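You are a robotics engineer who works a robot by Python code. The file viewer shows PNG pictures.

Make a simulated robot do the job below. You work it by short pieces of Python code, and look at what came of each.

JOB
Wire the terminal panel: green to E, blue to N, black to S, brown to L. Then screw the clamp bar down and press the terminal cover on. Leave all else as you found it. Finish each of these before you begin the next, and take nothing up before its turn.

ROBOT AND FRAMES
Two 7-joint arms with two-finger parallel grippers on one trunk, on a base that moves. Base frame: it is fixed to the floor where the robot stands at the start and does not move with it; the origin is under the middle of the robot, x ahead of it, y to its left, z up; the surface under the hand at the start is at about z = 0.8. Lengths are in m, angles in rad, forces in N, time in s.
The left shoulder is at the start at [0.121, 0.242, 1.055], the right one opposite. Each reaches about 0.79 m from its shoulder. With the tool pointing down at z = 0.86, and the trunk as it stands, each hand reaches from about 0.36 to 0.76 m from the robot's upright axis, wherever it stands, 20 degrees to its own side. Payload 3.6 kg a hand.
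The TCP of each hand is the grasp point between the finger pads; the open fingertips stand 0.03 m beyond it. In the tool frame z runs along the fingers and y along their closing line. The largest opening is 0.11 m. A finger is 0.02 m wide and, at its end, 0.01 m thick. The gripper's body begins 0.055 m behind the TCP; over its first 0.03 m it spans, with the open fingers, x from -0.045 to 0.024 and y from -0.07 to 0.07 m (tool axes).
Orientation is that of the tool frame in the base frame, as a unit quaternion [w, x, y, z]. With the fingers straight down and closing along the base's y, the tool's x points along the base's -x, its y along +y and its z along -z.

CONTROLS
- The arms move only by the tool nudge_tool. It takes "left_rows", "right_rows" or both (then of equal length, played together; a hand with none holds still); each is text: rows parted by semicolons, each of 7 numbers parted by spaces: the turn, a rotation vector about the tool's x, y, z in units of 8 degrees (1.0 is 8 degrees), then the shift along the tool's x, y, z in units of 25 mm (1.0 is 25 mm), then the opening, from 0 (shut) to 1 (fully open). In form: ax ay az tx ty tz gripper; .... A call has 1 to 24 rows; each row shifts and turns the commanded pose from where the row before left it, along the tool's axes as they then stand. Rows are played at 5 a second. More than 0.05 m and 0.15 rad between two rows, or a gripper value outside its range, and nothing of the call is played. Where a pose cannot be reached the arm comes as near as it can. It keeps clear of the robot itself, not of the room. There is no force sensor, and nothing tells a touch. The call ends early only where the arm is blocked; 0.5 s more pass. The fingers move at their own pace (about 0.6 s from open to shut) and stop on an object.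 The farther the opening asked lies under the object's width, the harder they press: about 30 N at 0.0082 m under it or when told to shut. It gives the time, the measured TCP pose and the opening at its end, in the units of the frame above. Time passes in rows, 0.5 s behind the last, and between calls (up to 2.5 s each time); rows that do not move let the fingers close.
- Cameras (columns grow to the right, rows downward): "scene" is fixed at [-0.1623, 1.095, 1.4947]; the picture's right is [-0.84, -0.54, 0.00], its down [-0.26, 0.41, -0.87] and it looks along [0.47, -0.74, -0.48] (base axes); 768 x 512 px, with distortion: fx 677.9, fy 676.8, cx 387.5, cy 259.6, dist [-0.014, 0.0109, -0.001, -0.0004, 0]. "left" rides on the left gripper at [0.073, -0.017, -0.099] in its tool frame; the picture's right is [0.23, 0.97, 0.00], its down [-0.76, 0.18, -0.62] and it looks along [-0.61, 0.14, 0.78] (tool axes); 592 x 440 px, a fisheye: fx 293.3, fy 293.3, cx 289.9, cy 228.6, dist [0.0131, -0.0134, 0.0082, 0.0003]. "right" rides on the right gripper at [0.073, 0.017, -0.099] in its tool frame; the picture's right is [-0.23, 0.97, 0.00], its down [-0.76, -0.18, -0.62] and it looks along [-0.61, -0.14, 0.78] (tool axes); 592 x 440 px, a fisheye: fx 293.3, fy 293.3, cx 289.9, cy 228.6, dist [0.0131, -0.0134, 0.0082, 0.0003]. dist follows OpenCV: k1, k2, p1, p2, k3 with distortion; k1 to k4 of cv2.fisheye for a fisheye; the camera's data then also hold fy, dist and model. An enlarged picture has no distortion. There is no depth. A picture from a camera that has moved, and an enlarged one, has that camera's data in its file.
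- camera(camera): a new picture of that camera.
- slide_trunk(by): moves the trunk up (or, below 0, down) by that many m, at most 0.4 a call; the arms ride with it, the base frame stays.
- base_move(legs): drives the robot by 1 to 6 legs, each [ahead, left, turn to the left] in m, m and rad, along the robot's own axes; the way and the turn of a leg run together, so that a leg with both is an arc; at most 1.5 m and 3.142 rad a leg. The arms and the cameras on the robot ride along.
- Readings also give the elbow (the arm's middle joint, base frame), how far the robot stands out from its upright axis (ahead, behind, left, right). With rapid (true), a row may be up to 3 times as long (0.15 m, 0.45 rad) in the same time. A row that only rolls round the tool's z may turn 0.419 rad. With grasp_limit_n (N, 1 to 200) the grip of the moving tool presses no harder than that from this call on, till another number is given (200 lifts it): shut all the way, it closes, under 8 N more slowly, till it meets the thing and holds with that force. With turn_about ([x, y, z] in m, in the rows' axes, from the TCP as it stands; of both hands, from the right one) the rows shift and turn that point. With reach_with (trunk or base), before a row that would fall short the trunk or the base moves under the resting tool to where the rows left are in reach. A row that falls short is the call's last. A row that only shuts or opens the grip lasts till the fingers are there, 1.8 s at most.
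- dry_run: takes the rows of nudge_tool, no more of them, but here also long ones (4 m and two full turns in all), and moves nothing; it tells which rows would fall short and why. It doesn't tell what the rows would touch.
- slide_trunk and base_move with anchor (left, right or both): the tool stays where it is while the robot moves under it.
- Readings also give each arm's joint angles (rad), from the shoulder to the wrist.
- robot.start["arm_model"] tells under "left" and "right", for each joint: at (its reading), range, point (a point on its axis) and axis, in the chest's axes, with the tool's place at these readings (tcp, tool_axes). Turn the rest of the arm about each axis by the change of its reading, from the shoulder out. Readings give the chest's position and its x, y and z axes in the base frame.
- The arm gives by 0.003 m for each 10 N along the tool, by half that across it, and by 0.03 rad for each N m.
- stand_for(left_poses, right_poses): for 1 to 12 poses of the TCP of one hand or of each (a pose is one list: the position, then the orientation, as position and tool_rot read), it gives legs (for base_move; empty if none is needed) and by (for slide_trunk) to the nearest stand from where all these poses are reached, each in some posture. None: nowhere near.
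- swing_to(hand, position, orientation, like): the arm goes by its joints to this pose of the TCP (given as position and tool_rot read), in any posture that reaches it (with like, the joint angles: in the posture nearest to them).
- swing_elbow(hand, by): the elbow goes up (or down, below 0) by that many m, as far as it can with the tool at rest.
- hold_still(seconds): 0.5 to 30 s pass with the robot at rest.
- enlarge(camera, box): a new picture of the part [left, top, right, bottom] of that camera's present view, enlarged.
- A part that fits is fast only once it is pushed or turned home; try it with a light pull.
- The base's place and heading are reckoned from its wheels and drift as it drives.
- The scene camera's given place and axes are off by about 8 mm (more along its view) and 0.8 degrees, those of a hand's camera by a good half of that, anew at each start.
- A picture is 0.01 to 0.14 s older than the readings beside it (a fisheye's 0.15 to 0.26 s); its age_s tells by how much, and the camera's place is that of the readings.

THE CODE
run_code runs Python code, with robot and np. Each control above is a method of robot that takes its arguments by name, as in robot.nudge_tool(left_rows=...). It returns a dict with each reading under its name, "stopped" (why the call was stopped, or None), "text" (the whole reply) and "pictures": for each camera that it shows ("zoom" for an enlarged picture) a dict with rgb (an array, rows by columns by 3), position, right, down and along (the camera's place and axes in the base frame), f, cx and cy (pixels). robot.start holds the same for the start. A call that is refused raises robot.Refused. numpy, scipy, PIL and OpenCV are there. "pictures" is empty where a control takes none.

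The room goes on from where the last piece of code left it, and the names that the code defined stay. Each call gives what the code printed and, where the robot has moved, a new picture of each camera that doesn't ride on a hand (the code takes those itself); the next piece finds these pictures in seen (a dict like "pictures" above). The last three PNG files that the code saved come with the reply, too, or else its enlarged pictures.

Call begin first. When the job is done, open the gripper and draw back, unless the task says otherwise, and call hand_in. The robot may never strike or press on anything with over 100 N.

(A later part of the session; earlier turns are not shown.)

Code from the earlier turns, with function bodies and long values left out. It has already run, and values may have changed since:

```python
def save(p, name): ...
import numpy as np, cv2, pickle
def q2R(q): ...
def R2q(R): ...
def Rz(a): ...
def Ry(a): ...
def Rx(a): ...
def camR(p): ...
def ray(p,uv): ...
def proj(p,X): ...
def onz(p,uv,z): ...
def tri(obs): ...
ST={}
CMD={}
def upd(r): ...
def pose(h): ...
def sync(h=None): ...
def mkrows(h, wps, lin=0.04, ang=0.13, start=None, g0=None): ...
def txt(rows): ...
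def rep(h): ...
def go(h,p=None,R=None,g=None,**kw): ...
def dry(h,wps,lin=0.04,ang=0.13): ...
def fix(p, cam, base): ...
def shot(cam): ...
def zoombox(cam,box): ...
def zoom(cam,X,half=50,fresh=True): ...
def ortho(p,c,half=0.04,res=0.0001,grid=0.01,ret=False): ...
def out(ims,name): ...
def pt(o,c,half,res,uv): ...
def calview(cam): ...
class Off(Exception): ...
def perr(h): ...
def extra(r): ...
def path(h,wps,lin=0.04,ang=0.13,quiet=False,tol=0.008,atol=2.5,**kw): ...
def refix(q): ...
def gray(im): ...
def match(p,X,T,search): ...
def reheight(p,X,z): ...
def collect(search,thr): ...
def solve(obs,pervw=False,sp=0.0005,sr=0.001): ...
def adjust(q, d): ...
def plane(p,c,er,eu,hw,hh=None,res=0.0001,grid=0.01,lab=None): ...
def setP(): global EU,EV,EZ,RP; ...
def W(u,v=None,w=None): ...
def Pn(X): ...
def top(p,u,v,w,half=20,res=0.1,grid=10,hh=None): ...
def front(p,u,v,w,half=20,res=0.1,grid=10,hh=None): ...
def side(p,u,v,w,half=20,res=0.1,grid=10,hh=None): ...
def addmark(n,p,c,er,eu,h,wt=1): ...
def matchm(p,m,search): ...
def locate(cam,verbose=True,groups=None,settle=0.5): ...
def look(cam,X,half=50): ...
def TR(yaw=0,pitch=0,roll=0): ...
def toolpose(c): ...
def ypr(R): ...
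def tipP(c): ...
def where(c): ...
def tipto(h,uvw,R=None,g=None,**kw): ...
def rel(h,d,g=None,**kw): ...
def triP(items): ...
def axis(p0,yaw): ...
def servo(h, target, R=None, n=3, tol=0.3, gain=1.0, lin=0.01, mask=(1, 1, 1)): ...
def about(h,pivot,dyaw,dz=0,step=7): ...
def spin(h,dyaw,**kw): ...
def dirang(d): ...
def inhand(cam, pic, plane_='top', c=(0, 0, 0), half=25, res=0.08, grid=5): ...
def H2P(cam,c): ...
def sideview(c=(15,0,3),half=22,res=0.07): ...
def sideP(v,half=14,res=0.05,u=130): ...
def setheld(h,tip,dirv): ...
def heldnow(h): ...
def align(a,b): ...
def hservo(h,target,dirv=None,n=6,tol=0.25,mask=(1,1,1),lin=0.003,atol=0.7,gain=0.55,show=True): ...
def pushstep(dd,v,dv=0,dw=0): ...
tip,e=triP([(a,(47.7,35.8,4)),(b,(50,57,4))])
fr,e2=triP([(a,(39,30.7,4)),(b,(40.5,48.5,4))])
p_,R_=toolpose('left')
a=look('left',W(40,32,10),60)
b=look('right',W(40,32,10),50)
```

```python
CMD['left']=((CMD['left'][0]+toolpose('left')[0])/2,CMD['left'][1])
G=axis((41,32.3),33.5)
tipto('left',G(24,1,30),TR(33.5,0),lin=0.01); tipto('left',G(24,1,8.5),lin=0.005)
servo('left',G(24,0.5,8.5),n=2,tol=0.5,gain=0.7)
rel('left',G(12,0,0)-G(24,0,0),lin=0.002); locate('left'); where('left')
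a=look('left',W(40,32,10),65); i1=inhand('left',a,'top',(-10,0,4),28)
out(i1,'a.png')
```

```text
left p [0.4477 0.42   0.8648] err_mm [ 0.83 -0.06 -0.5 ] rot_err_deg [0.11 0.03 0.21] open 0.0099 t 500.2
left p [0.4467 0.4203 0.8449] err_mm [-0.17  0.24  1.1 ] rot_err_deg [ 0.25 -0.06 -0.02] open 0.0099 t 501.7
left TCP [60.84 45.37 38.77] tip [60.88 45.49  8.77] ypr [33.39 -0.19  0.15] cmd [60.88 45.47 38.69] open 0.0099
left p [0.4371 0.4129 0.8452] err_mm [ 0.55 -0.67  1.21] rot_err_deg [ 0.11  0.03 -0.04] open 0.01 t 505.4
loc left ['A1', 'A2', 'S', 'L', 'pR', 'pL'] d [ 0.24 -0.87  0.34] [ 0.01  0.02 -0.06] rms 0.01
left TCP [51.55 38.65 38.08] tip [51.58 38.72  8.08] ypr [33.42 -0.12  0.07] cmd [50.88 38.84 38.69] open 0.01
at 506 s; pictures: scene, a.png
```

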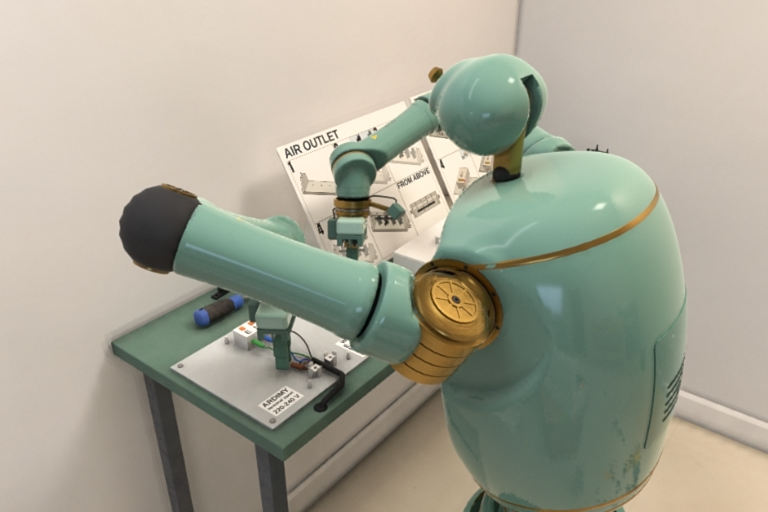

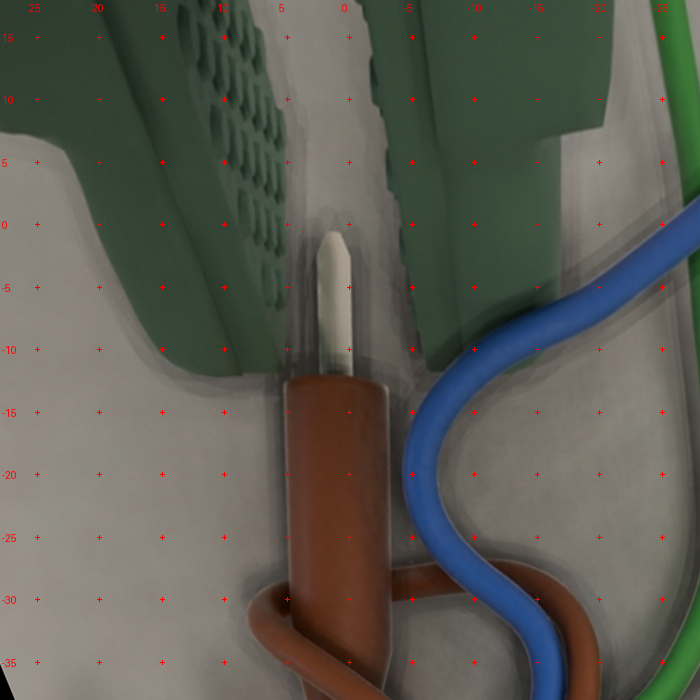

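```python
go('left',None,None,0.0)
rel('left',G(25,3,2)-G(0,0,0),lin=0.003); locate('left'); where('left')
a=look('left',W(45,30,10),100); locate('right'); b=look('right',W(45,30,10),55)
out([top(a,45,30,10,40,0.11,10),top(b,45,30,10,40,0.11,10)],'a.png')
```

```text
left p [0.4359 0.413  0.8444] err_mm [-0.65 -0.57  0.41] rot_err_deg [ 0.11  0.03 -0.04] open 0.0015 t 506.5
left p [0.4581 0.4267 0.8465] err_mm [ 0.75 -1.06  0.51] rot_err_deg [ 0.08  0.14 -0.04] open 0.0015 t 508.6
loc left ['A1', 'A2', 'E', 'N', 'S', 'L', 'pL'] d [-0.    0.18  0.1 ] [-0. -0.  0.] rms 0.01
left TCP [70.78 54.71 39.52] tip [70.75 54.78  9.52] ypr [33.47 -0.03  0.15] cmd [70.07 55.14 40.69] open 0.0015
loc right ['W1', 'W2', 'N', 'S', 'L', 'pR', 'pL'] d [-0.75  0.52 -0.29] [-0.07  0.01 -0.07] rms 0.06
at 510 s; pictures: scene, a.png
```

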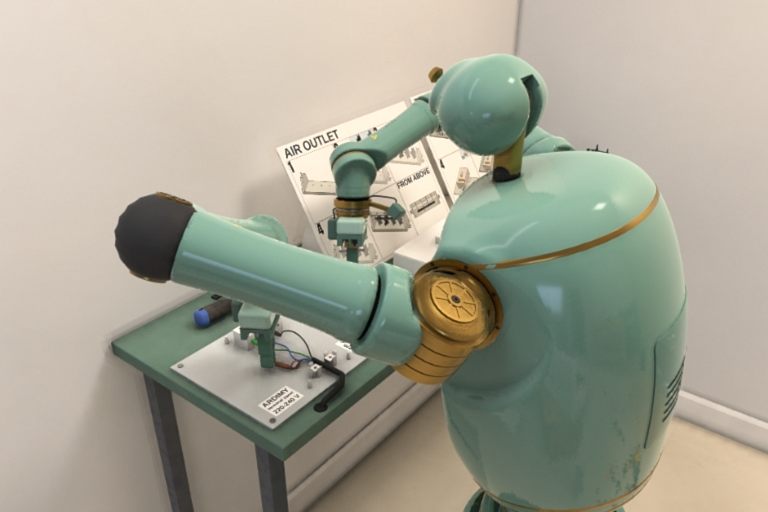

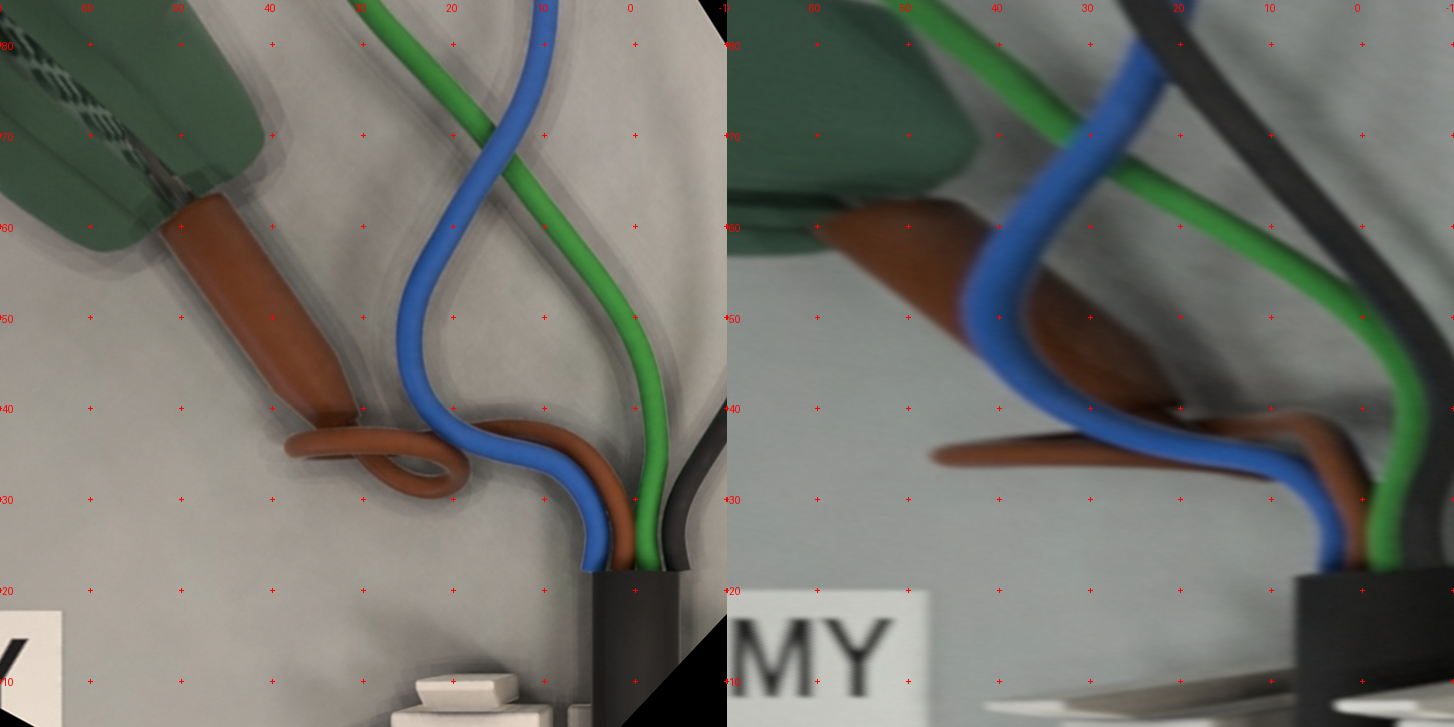

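```python
rel('left',[14,22,3],lin=0.003); locate('left'); where('left')
a=look('left',W(55,42,10),110); locate('right'); b=look('right',W(55,42,10),55)
out([top(a,55,42,10,42,0.115,10),top(b,55,42,10,42,0.115,10)],'a.png')
r=robot.enlarge(camera='scene',box=[250,335,330,390]); save(r['pictures']['zoom'],'b.png')
```

```text
left p [0.4739 0.4489 0.8486] err_mm [ 0.31  0.74 -0.39] rot_err_deg [ 0.08  0.14 -0.04] open 0.0015 t 511.7
loc left ['A1', 'A2', 'E', 'N', 'S', 'L'] d [ 0.41 -0.8   0.31] [ 0.01 -0.    0.03] rms 0.02
left TCP [84.38 77.15 41.46] tip [84.39 77.25 11.46] ypr [33.48 -0.12  0.15] cmd [84.07 77.14 43.69] open 0.0015
loc right ['W1', 'W2', 'N', 'S', 'L', 'pL'] d [-0.77  0.52 -0.25] [-0.07  0.02 -0.06] rms 0.03
at 513 s; pictures: scene, a.png, b.png
```

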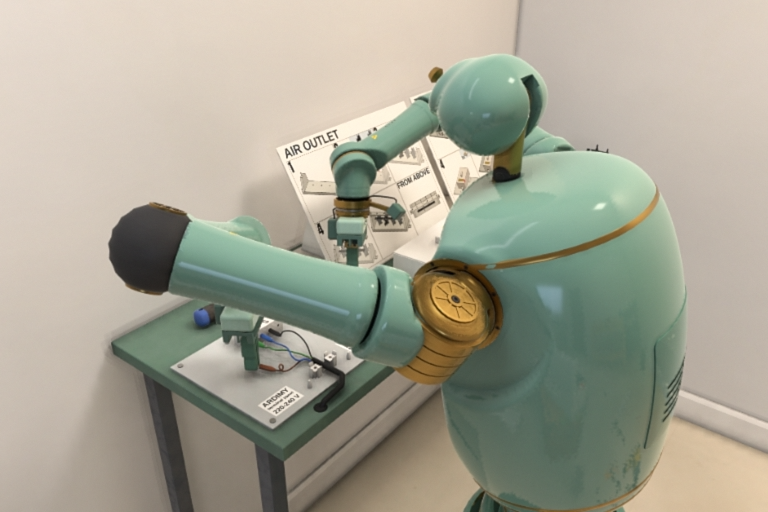

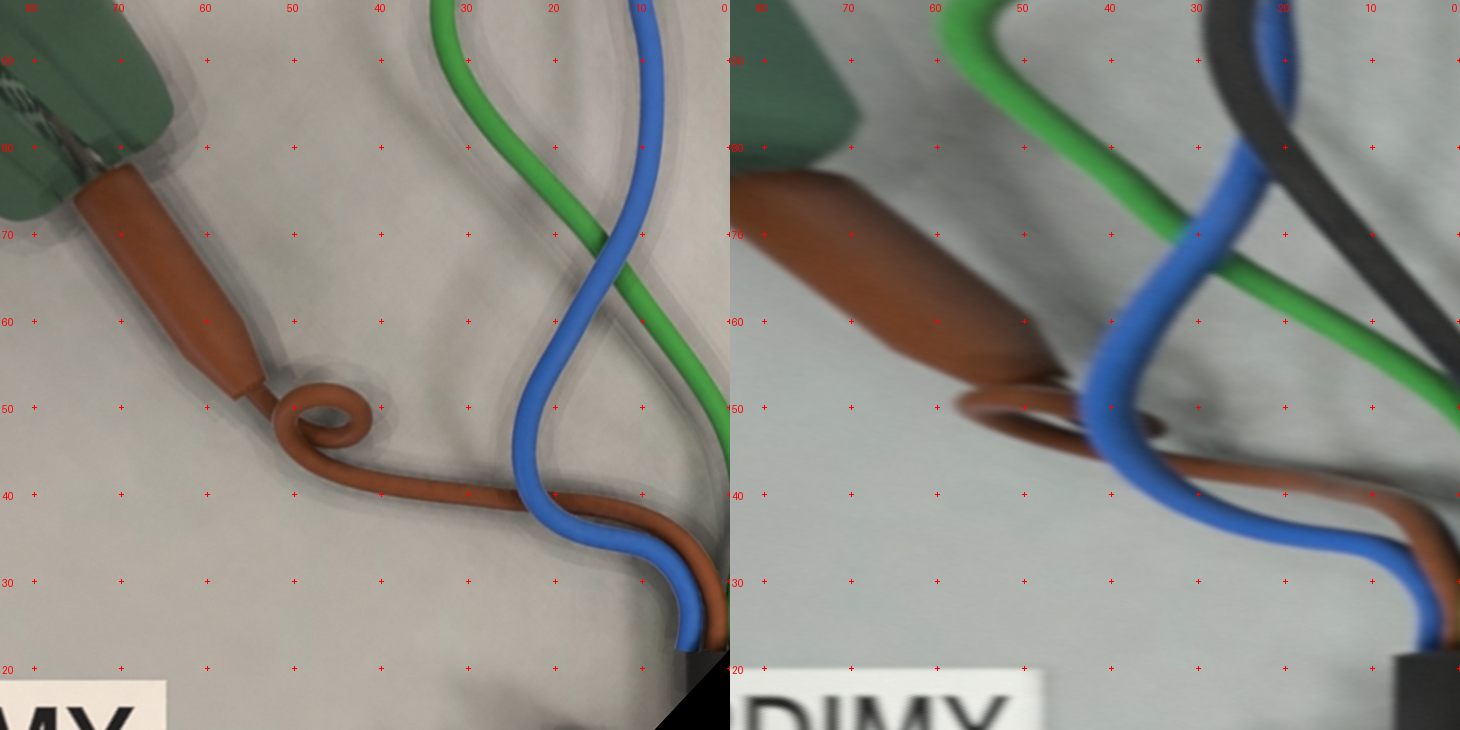

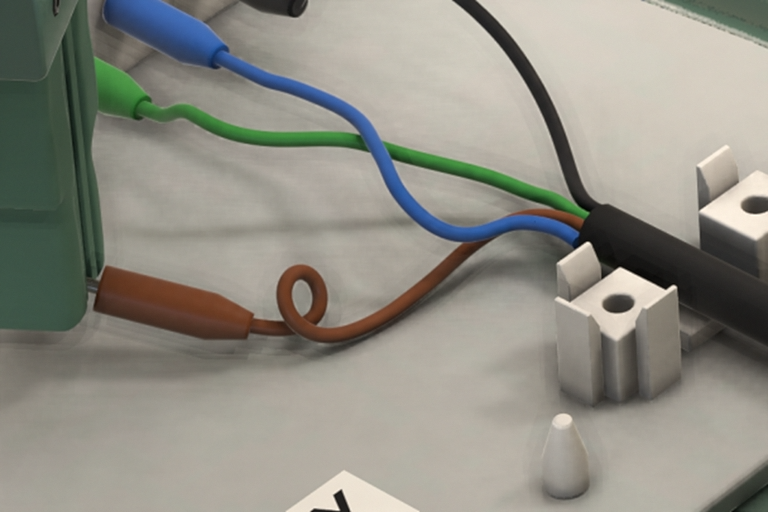

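```python
rel('left',[2,2,26],lin=0.004)
piv=H2P('left',(-43,0,0))+np.array([2,2,0]); locate('left',verbose=False); piv=H2P('left',(-43,0,0)); print(piv)
ims=[]
for k in range(3):
    path('left',about('left',(piv[0],piv[1],0),-[110,110,100][k],0))
    locate('left',verbose=False); where('left'); a=look('left',W(50,48,30),100); ims.append(top(a,50,48,32,40,0.14,10))
out(ims,'a.png'); print(ST['left_joint angles'])
```

```text
left p [0.4769 0.4489 0.8747] err_mm [ 1.11 -1.04 -0.29] rot_err_deg [ 0.11  0.03 -0.04] open 0.0015 t 514.4
[51.0755 55.6365 37.7781]
left p [0.4455 0.388  0.8739] err_mm [ 1.24 -0.49 -1.09] rot_err_deg [ 0.16  0.01 -0.07] open 0.0015 t 518.5
left TCP [61.2  14.69 67.94] tip [61.21 14.74 37.94] ypr [-76.47   0.09   0.05] cmd [61.2  14.71 69.69] open 0.0015
left p [0.3985 0.4401 0.8758] err_mm [1.2  0.97 0.81] rot_err_deg [ 0.14  0.22 -0.08] open 0.0015 t 522.6
left TCP [ 9.68 60.83 68.69] tip [ 9.58 60.89 38.69] ypr [173.6   -0.19  -0.09] cmd [ 9.16 60.12 69.69] open 0.0015
left p [0.4547 0.4687 0.8768] err_mm [ 0.29 -0.6   1.81] rot_err_deg [ 0.06 -0.1  -0.04] open 0.0015 t 527.1
left TCP [62.63 96.61 69.56] tip [62.68 96.73 39.57] ypr [73.44 -0.24 -0.02] cmd [62.77 96.14 69.69] open 0.0015
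[1.557, 0.845, -1.178, 2.154, 2.323, -2.29, -3.012]
at 528 s; pictures: scene, a.png
```

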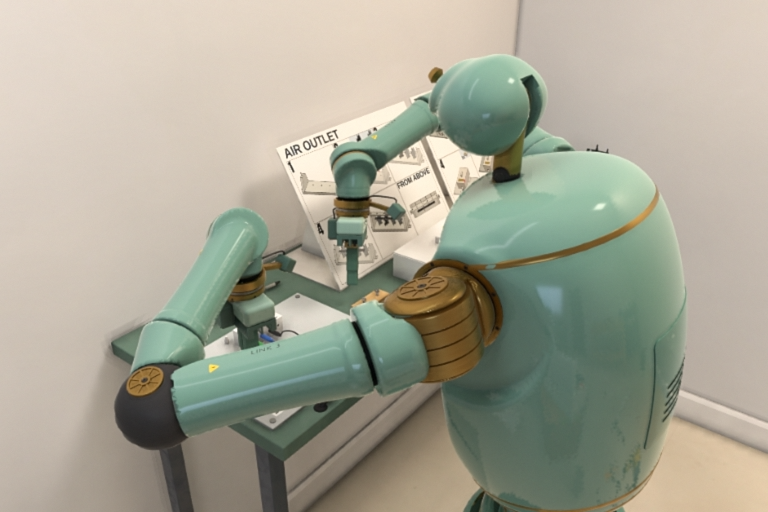

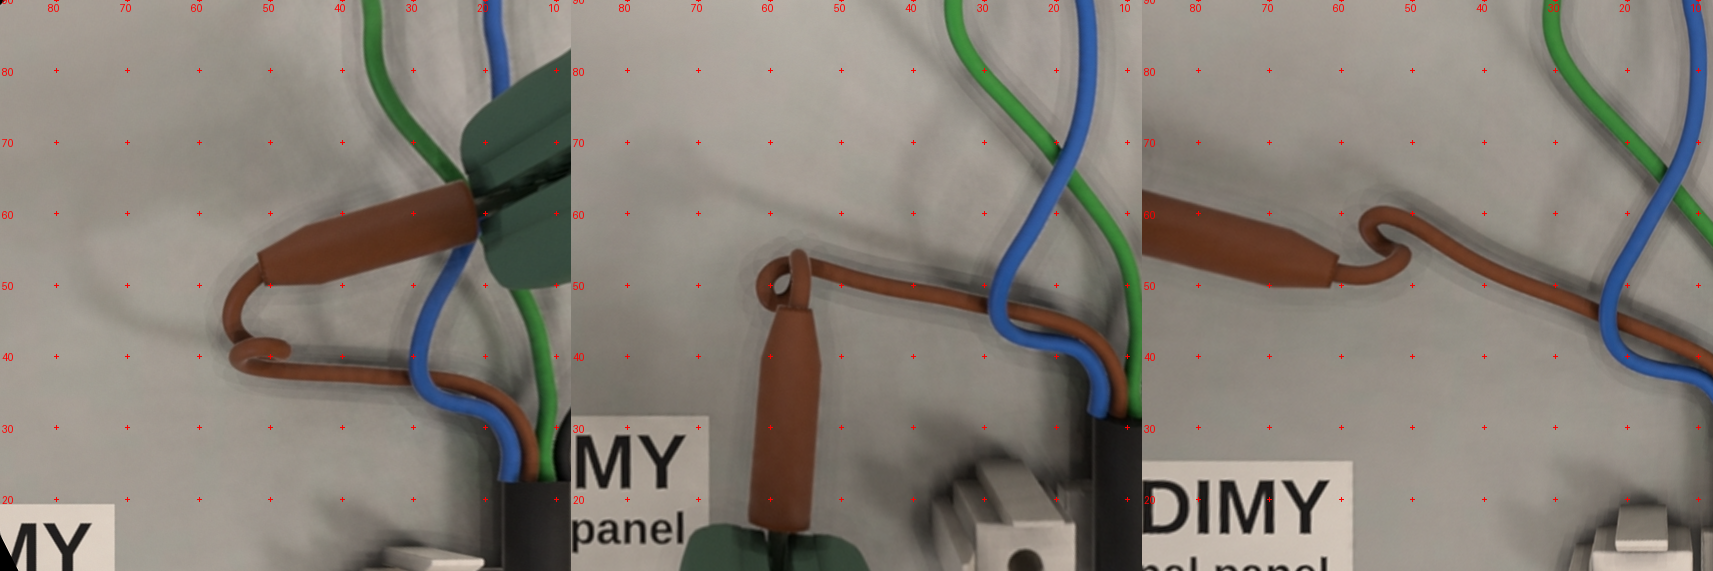

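```python
ims=[]
for k in range(2):
    rel('left',[4,13,-9],lin=0.003); locate('left',verbose=False); where('left')
    a=look('left',W(50,60,22),100); ims.append(top(a,50,58,25,42,0.12,10))
out(ims,'a.png')
locate('right'); b=look('right',W(50,60,20),50); out(b,'b.png')
```

```text
left p [0.4618 0.4822 0.8663] err_mm [2.04 0.4  0.31] rot_err_deg [ 0.06 -0.1   0.12] open 0.0015 t 529.0
left TCP [ 67.72 110.47  59.58] tip [ 67.76 110.59  29.58] ypr [73.49 -0.24 -0.01] cmd [ 66.77 109.14  60.69] open 0.0015
left p [0.4663 0.4944 0.8562] err_mm [ 1.19  0.09 -0.79] rot_err_deg [0.   0.   0.12] open 0.0015 t 531.0
left TCP [ 71.59 122.97  49.99] tip [ 71.62 123.02  19.99] ypr [73.47 -0.11 -0.03] cmd [ 70.77 122.14  51.69] open 0.0015
loc right ['W1', 'W2', 'N', 'S', 'L', 'pL'] d [-0.83  0.52 -0.29] [-0.06  0.02 -0.07] rms 0.03
at 532 s; pictures: scene, a.png, b.png
```

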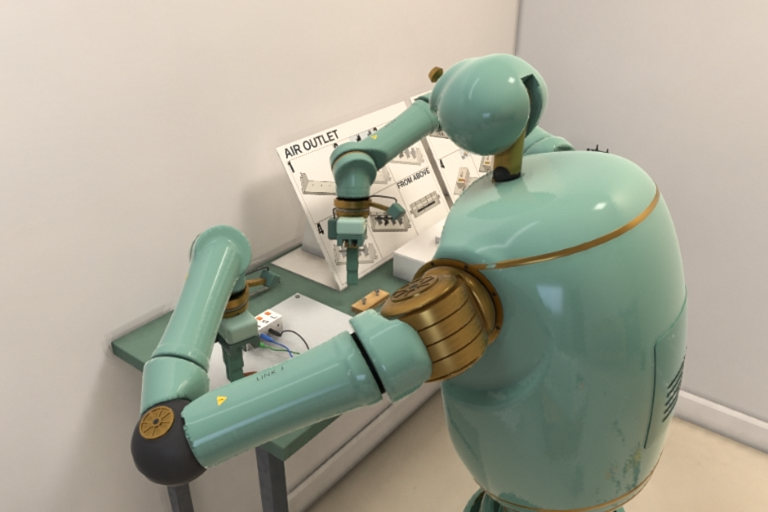

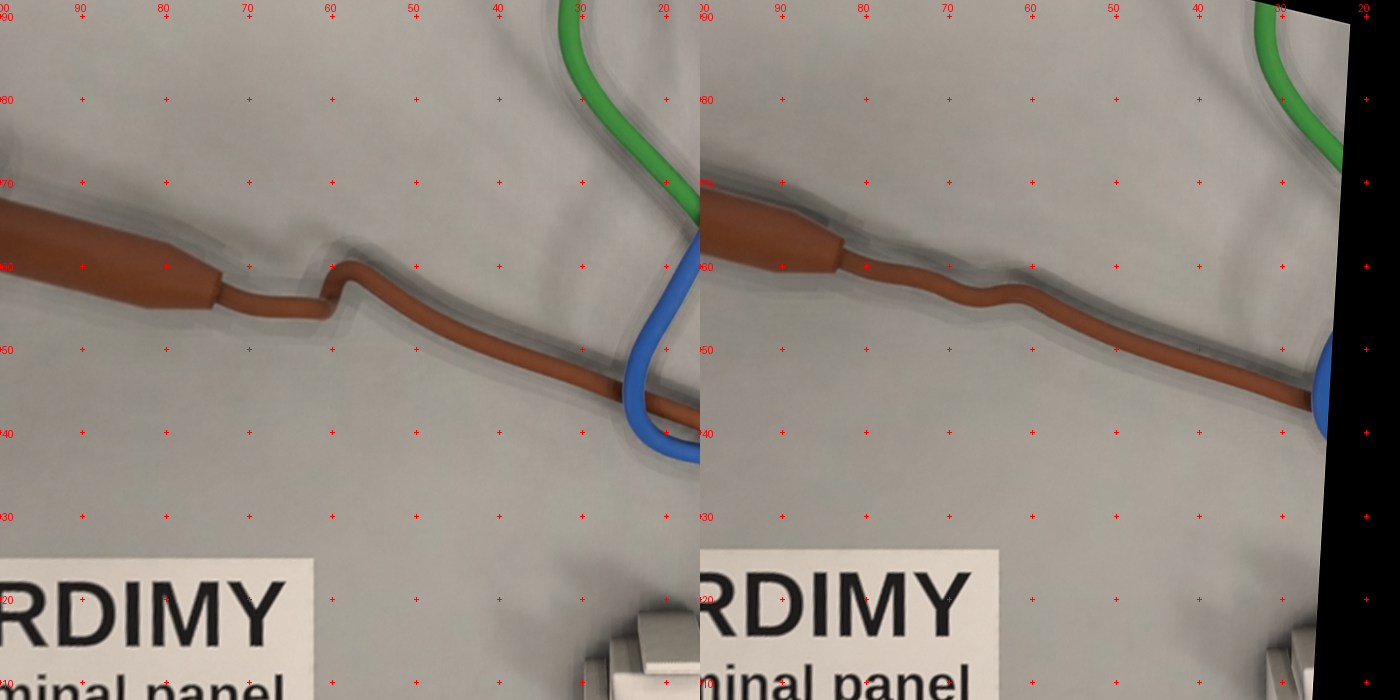

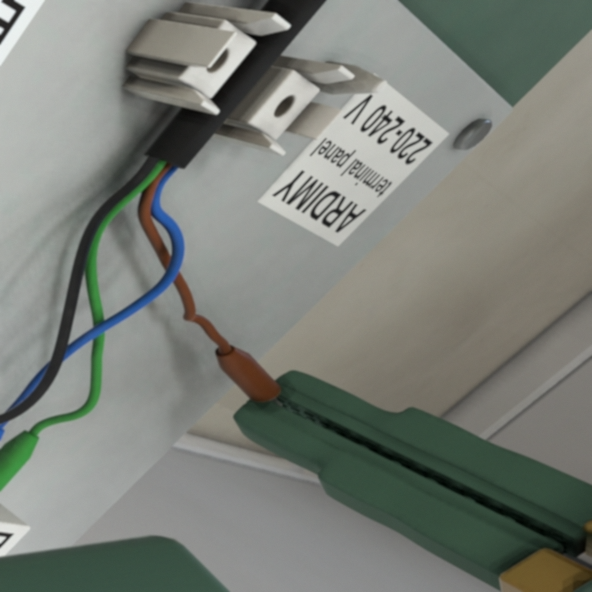

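```python
rel('left',[3,-8,-16.5],lin=0.003); locate('left',verbose=False); where('left')
go('left',None,None,0.11); rel('left',[0,0,45],lin=0.008)
spin('left',180); print(ST['left_joint angles'])
tipto('left',[66,86,40],None,0.13)
locate('left'); where('left'); a=look('left',W(66,86,5),65); locate('right'); b=look('right',W(66,86,5),50)
out([top(a,66,86,4,30,0.08,5),top(b,66,86,4,30,0.08,5)],'a.png'); print(Pn(a['position']),Pn(b['position']))
```

```text
left p [0.4668 0.4878 0.8421] err_mm [-0.45  1.76  1.61] rot_err_deg [ 0.06 -0.1   0.22] open 0.0015 t 533.9
left TCP [ 73.25 115.39  35.08] tip [ 73.32 115.43   5.08] ypr [73.48 -0.12 -0.1 ] cmd [ 73.77 114.14  35.19] open 0.0015
left p [0.4669 0.4856 0.8395] err_mm [-0.35 -0.44 -0.99] rot_err_deg [0.   0.   0.12] open 0.0124 t 535.3
left p [0.4673 0.4872 0.883 ] err_mm [ 0.05  1.16 -2.49] rot_err_deg [0.   0.   0.22] open 0.0124 t 537.2
left p [0.4675 0.486  0.8858] err_mm [ 0.25 -0.04  0.31] rot_err_deg [-0.03 -0.16  0.38] open 0.0124 t 539.5
[1.927, 0.92, -1.581, 2.107, 2.255, -1.934, -0.145]
left p [0.4573 0.4583 0.8765] err_mm [ 0.75 -0.57  1.2 ] rot_err_deg [ 0.    0.   -0.04] open 0.0144 t 540.4
loc left ['E', 'N', 'S', 'L', 'pL'] d [-0.95  0.64  0.88] [ 0.   -0.03  0.02] rms 0.02
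left TCP [66.   85.93 68.94] tip [66.   85.88 38.94] ypr [-106.62   -0.09    0.03] cmd [66. 86. 70.] open 0.0144
loc right ['W1', 'W2', 'N', 'S', 'L', 'pL'] d [-0.85  0.54 -0.26] [-0.06  0.02 -0.06] rms 0.03
[ 71.706  166.2502 167.7729] [  48.2502 -251.6322  156.3245]
at 543 s; pictures: scene, a.png
```

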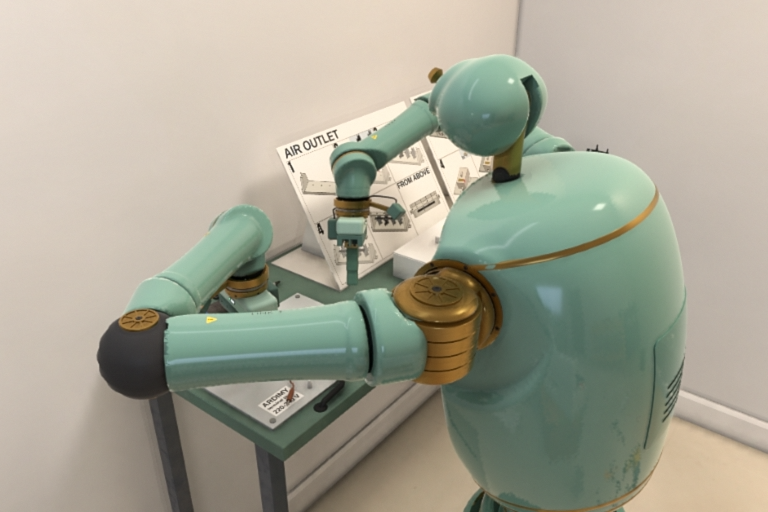

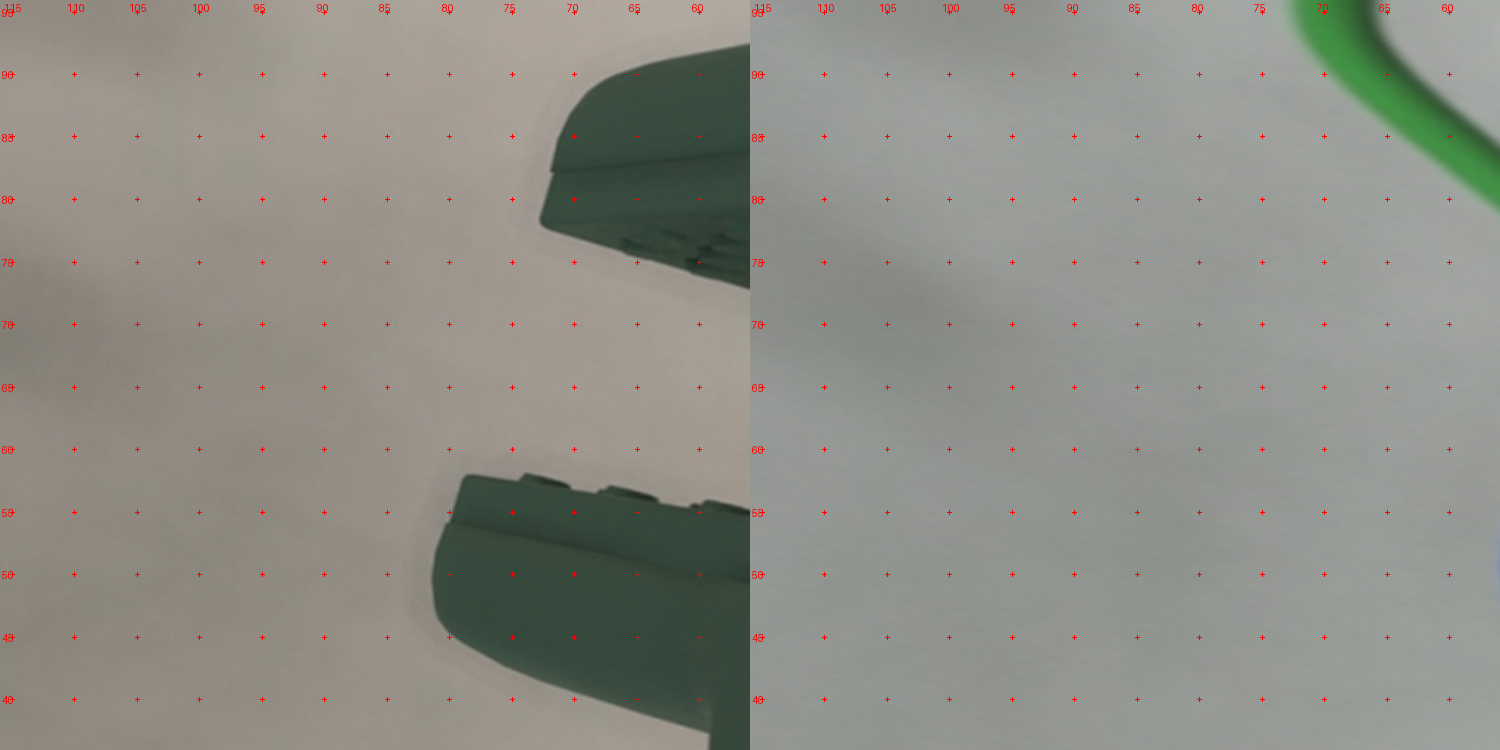

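```python
locate('left'); a=look('left',W(20,65,5),120); locate('right'); b=look('right',W(20,65,5),60)
out([top(a,25,60,4,60,0.15,10),top(b,25,60,4,60,0.15,10)],'a.png')
```

```text
loc left ['A1', 'E', 'N', 'S', 'L', 'pL'] d [-0.98  0.55  0.78] [-0.   -0.02  0.05] rms 0.02
loc right ['W1', 'W2', 'N', 'S', 'L', 'pL'] d [-0.85  0.39 -0.24] [-0.09  0.03 -0.04] rms 0.05
at 547 s; pictures: scene, a.png
```

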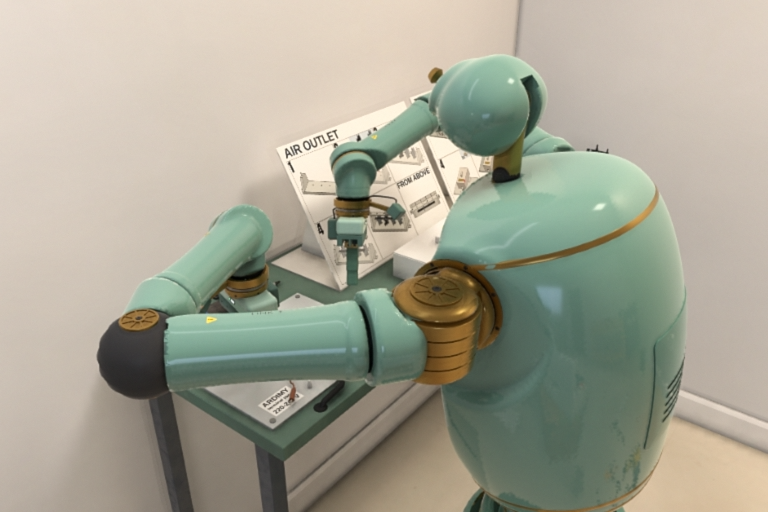

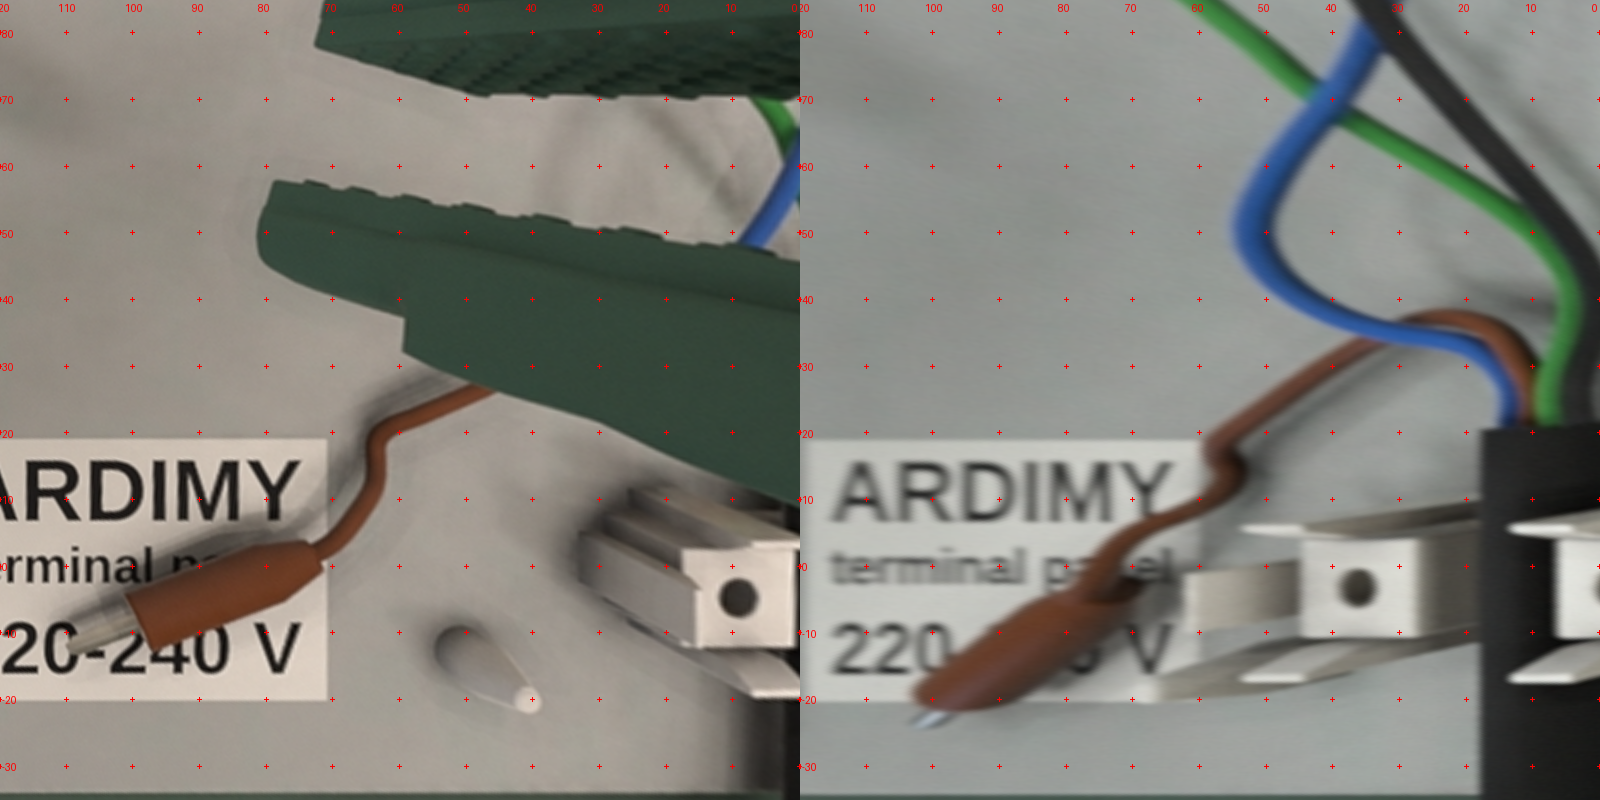

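```python
tipto('left',[-5,80,45],TR(-60,0),0.2)
ims=[]
for k in range(3):
    upd(robot.hold_still(seconds=3)); locate('left'); a=look('left',W(-8,82,5),80); ims.append(top(a,-8,82,4,35,0.13,10))
out(ims,'a.png')
```

```text
left p [0.3851 0.4603 0.8812] err_mm [-0.22 -0.09  0.9 ] rot_err_deg [-0.03 -0.25  0.13] open 0.0215 t 551.5
loc left ['pR'] d [-0.62 -0.02 -0.13] [ 0.   -0.01  0.  ] rms 0.01
loc left ['A1', 'pR'] d [-0.35 -0.18 -0.96] [ 0.   -0.01 -0.  ] rms 0.02
loc left ['A1', 'pR'] d [-0.37 -0.2  -0.98] [ 0.   -0.01 -0.  ] rms 0.02
at 564 s; pictures: scene, a.png
```

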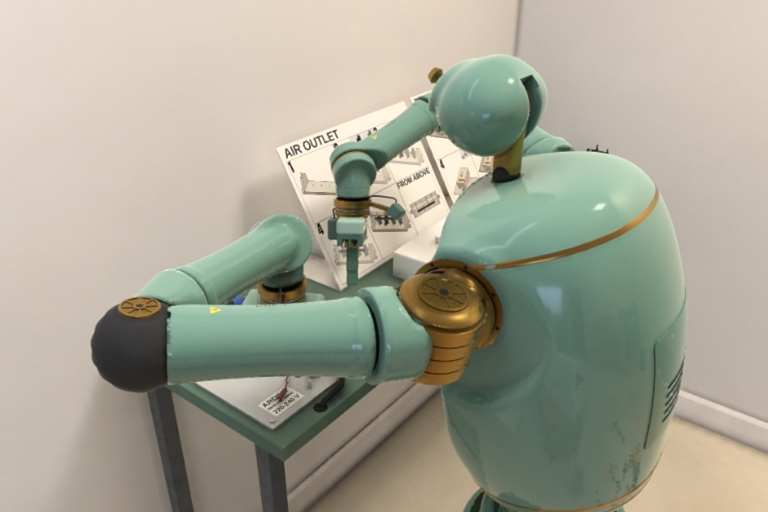

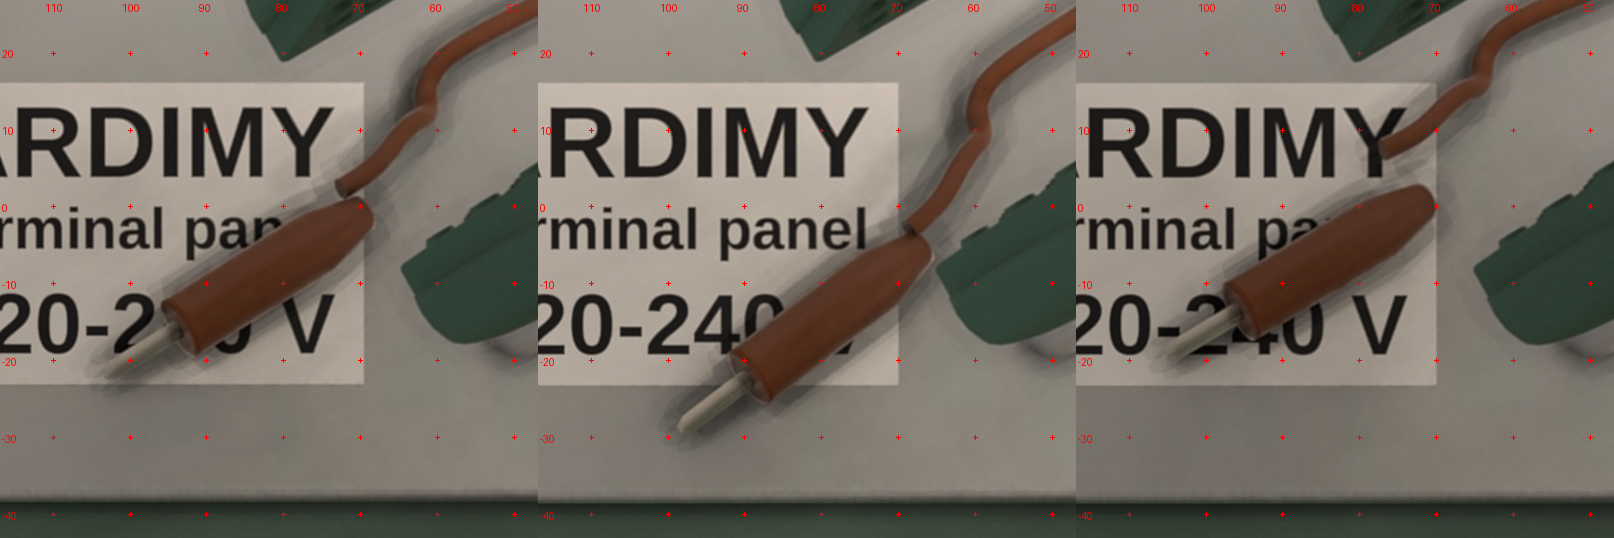

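```python
go('left',None,None,0.42)
def brown(a):
    im=top(a,-8,82,4,40,0.25,0); hsv=cv2.cvtColor(im,cv2.COLOR_RGB2HSV)
    m=((hsv[...,0]<16)&(hsv[...,1]>120)).astype(np.uint8)
    m=cv2.morphologyEx(m,cv2.MORPH_OPEN,cv2.getStructuringElement(cv2.MORPH_ELLIPSE,(19,19)))
    y,x=np.nonzero(m); u=-8-(y-159.5)*0.25; v=82-(x-159.5)*0.25
    P=np.c_[u,v]; c=P.mean(0); d=np.linalg.svd(P-c,full_matrices=False)[2][0]; d*=np.sign(d[1])
    return c.round(1),np.degrees(np.arctan2(d[1],d[0])).round(1),(c+d*((P-c)@d).max()).round(1)
locate('left')
for k in range(12):
    upd(robot.hold_still(seconds=0.5)); a=look('left',W(-8,82,5),80); print(ST['time_s'],brown(a))
```

```text
left p [0.3852 0.461  0.8807] err_mm [-0.12  0.61  0.4 ] rot_err_deg [ 0.19 -0.12 -0.12] open 0.0465 t 567.0
loc left ['A1'] d [-0.31 -0.43 -0.09] [ 0.01 -0.   -0.  ] rms 0.00
568.4 (array([-8.8, 82.2]), np.float64(121.5), array([-15.8,  93.6]))
569.0 (array([-0.7, 87.4]), np.float64(116.1), array([-6.5, 99.3]))
569.8 (array([ 6.9, 91.4]), np.float64(110.1), array([  2.3, 103.8]))
570.4 (array([ 2.7, 89.3]), np.float64(112.6), array([ -2.4, 101.5]))
571.0 (array([-3.9, 85.6]), np.float64(116.9), array([-10. ,  97.6]))
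571.7 (array([-16.7,  76.1]), np.float64(129.1), array([-24.9,  86.3]))
572.3 (array([-10.4,  80.9]), np.float64(125.0), array([-18. ,  91.7]))
573.0 (array([-13.6,  77.9]), np.float64(129.4), array([-22. ,  88.1]))
573.6 (array([-8.3, 82.9]), np.float64(121.7), array([-15.2,  94.2]))
574.2 (array([-9.7, 81.3]), np.float64(124.9), array([-17.3,  92.2]))
574.8 (array([-14.7,  77.1]), np.float64(129.1), array([-23.1,  87.4]))
575.4 (array([-17.8,  73. ]), np.float64(134.0), array([-27.1,  82.7]))
at 576 s; pictures: scene, 1852_zoom.png, 1854_zoom.png, 1856_zoom.png
```

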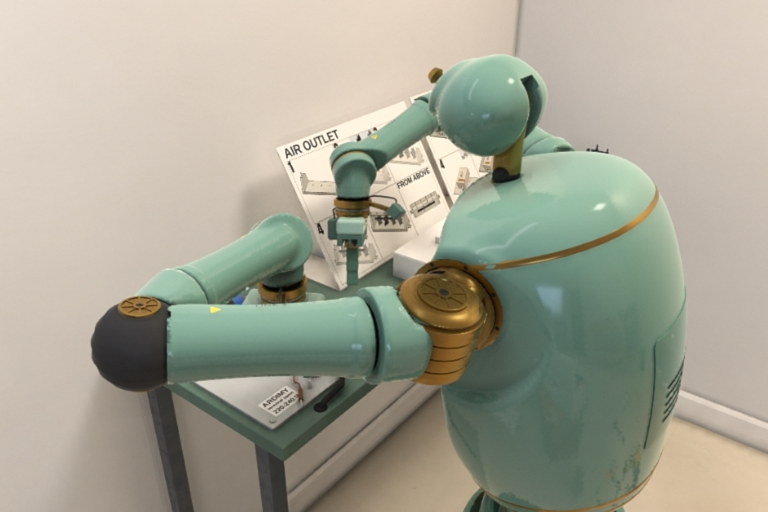

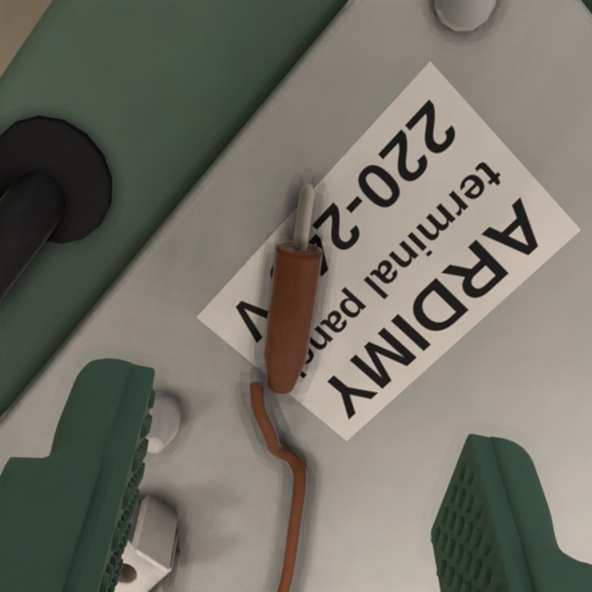

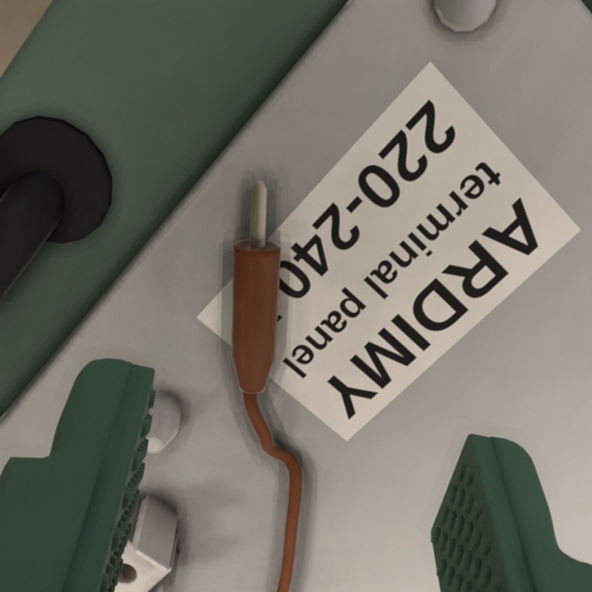

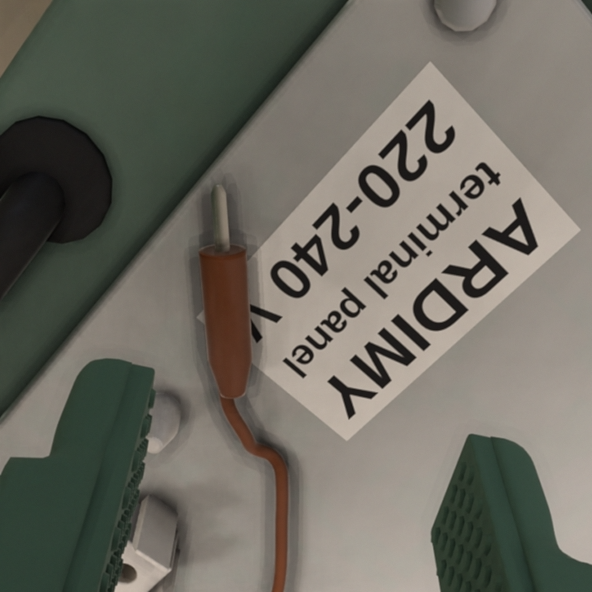

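```python
tipto('left',[-5.4,83.4,11],TR(-60.5,0),0.48,lin=0.008)
locate('left'); where('left')
e=np.array([-5.4,83.4,11])-tipP('left'); print(e)
for k in range(10):
    a=look('left',W(-8,82,5),80); c,yw,fr_=brown(a); off=(c-[-5.4,83.4])@[0.87,0.49]; print(c,off)
    if abs(off)<9: break
    robot.hold_still(seconds=0.5)
rel('left',np.clip(e,-1.5,1.5)+[0,0,-10.0],lin=0.004)
path('left',[(None,None,g_) for g_ in [0.42,0.36,0.30,0.24,0.18,0.13,0.13,0.13]])
locate('left'); where('left')
a=look('left',W(H2P('left',(-5,0,4))),60); out(inhand('left',a,'top',(-5,0,3.4),28),'a.png')
```

```text
left p [0.3857 0.4641 0.8459] err_mm [ 0.42  0.29 -0.4 ] rot_err_deg [ 0.16  0.03 -0.04] open 0.0523 t 579.5
loc left ['A1', 'pL'] d [-0.21 -0.95 -1.2 ] [ 0.01 -0.01  0.01] rms 0.07
left TCP [-5.54 83.88 39.34] tip [-5.53 83.83  9.34] ypr [-60.64  -0.09  -0.03] cmd [-5.4 83.4 41. ] open 0.0523
[ 0.1345 -0.4315  1.6562]
[-16.8  75.6] -13.740000000000007
[-14.4  76.6] -11.162000000000006
[-15.   76.4] -11.782
[-6.2 84.3] -0.255000000000004
left p [0.3875 0.4653 0.8381] err_mm [2.13 1.93 0.3 ] rot_err_deg [ 0.    0.   -0.04] open 0.0523 t 583.2
left p [0.3866 0.4648 0.8378] err_mm [ 1.23  1.43 -0.  ] rot_err_deg [ 0.03  0.25 -0.04] open 0.0146 t 585.5
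loc left [] d [0. 0. 0.] [0. 0. 0.] rms -1.00
left TCP [-3.95 83.19 33.1 ] tip [-4.  83.2  3.1] ypr [-60.62   0.06  -0.08] cmd [-5.27 82.97 32.5 ] open 0.0146
at 586 s; pictures: scene, a.png
```

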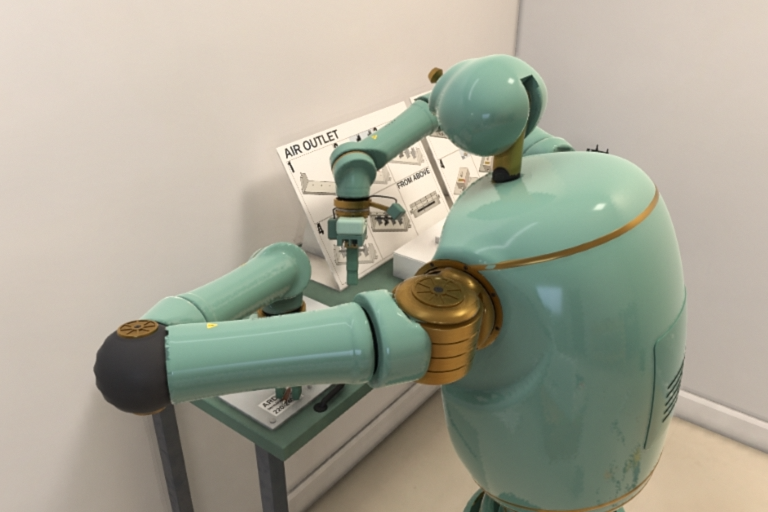

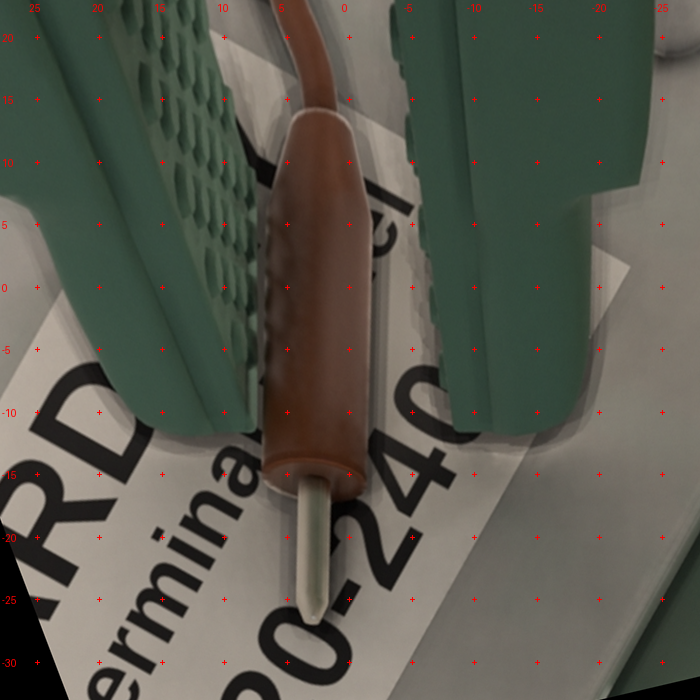

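```python
rel('left',[0,0,-1.0],lin=0.004); go('left',None,None,0.0)
rel('left',[4,-2,12],lin=0.004)
tipto('left',[40,84,26],TR(-100,0),lin=0.006,ang=0.1)
tipto('left',[75,52,38],TR(-150,0),lin=0.006,ang=0.1)
locate('left'); where('left')
a=look('left',W(H2P('left',(-5,0,4))),60); i1=inhand('left',a,'top',(-5,0,3.4),28)
locate('right'); b=look('right',W(55,20,20),70)
out([i1,top(b,55,20,20,62,0.16,10)],'a.png')
```

```text
left p [0.3863 0.4643 0.8373] err_mm [0.93 0.93 0.5 ] rot_err_deg [ 0.03  0.25 -0.04] open 0.0146 t 586.6
left p [0.3864 0.4657 0.8366] err_mm [ 1.03  2.33 -0.2 ] rot_err_deg [ 0.03  0.25 -0.04] open 0.0067 t 587.2
left p [0.3904 0.4607 0.8484] err_mm [ 1.27 -0.26 -0.4 ] rot_err_deg [ 0.03  0.25 -0.04] open 0.0067 t 588.4
left p [0.4321 0.4608 0.8611] err_mm [ 1.61  1.18 -0.2 ] rot_err_deg [0.09 0.07 0.11] open 0.0067 t 590.5
left p [0.4639 0.4246 0.874 ] err_mm [1.98 0.49 0.7 ] rot_err_deg [0.22 0.05 0.18] open 0.0067 t 592.7
loc left ['A1', 'A2', 'E', 'N', 'S', 'L'] d [-0.35 -0.2  -1.17] [ 0.03 -0.09  0.09] rms 0.02
left TCP [76.14 52.61 65.72] tip [76.02 52.72 35.72] ypr [-149.91   -0.09   -0.29] cmd [75. 52. 68.] open 0.0067
loc right ['W1', 'W2', 'N', 'S', 'L', 'pL'] d [-0.83  0.56 -0.33] [-0.07  0.02 -0.06] rms 0.03
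at 594 s; pictures: scene, a.png
```

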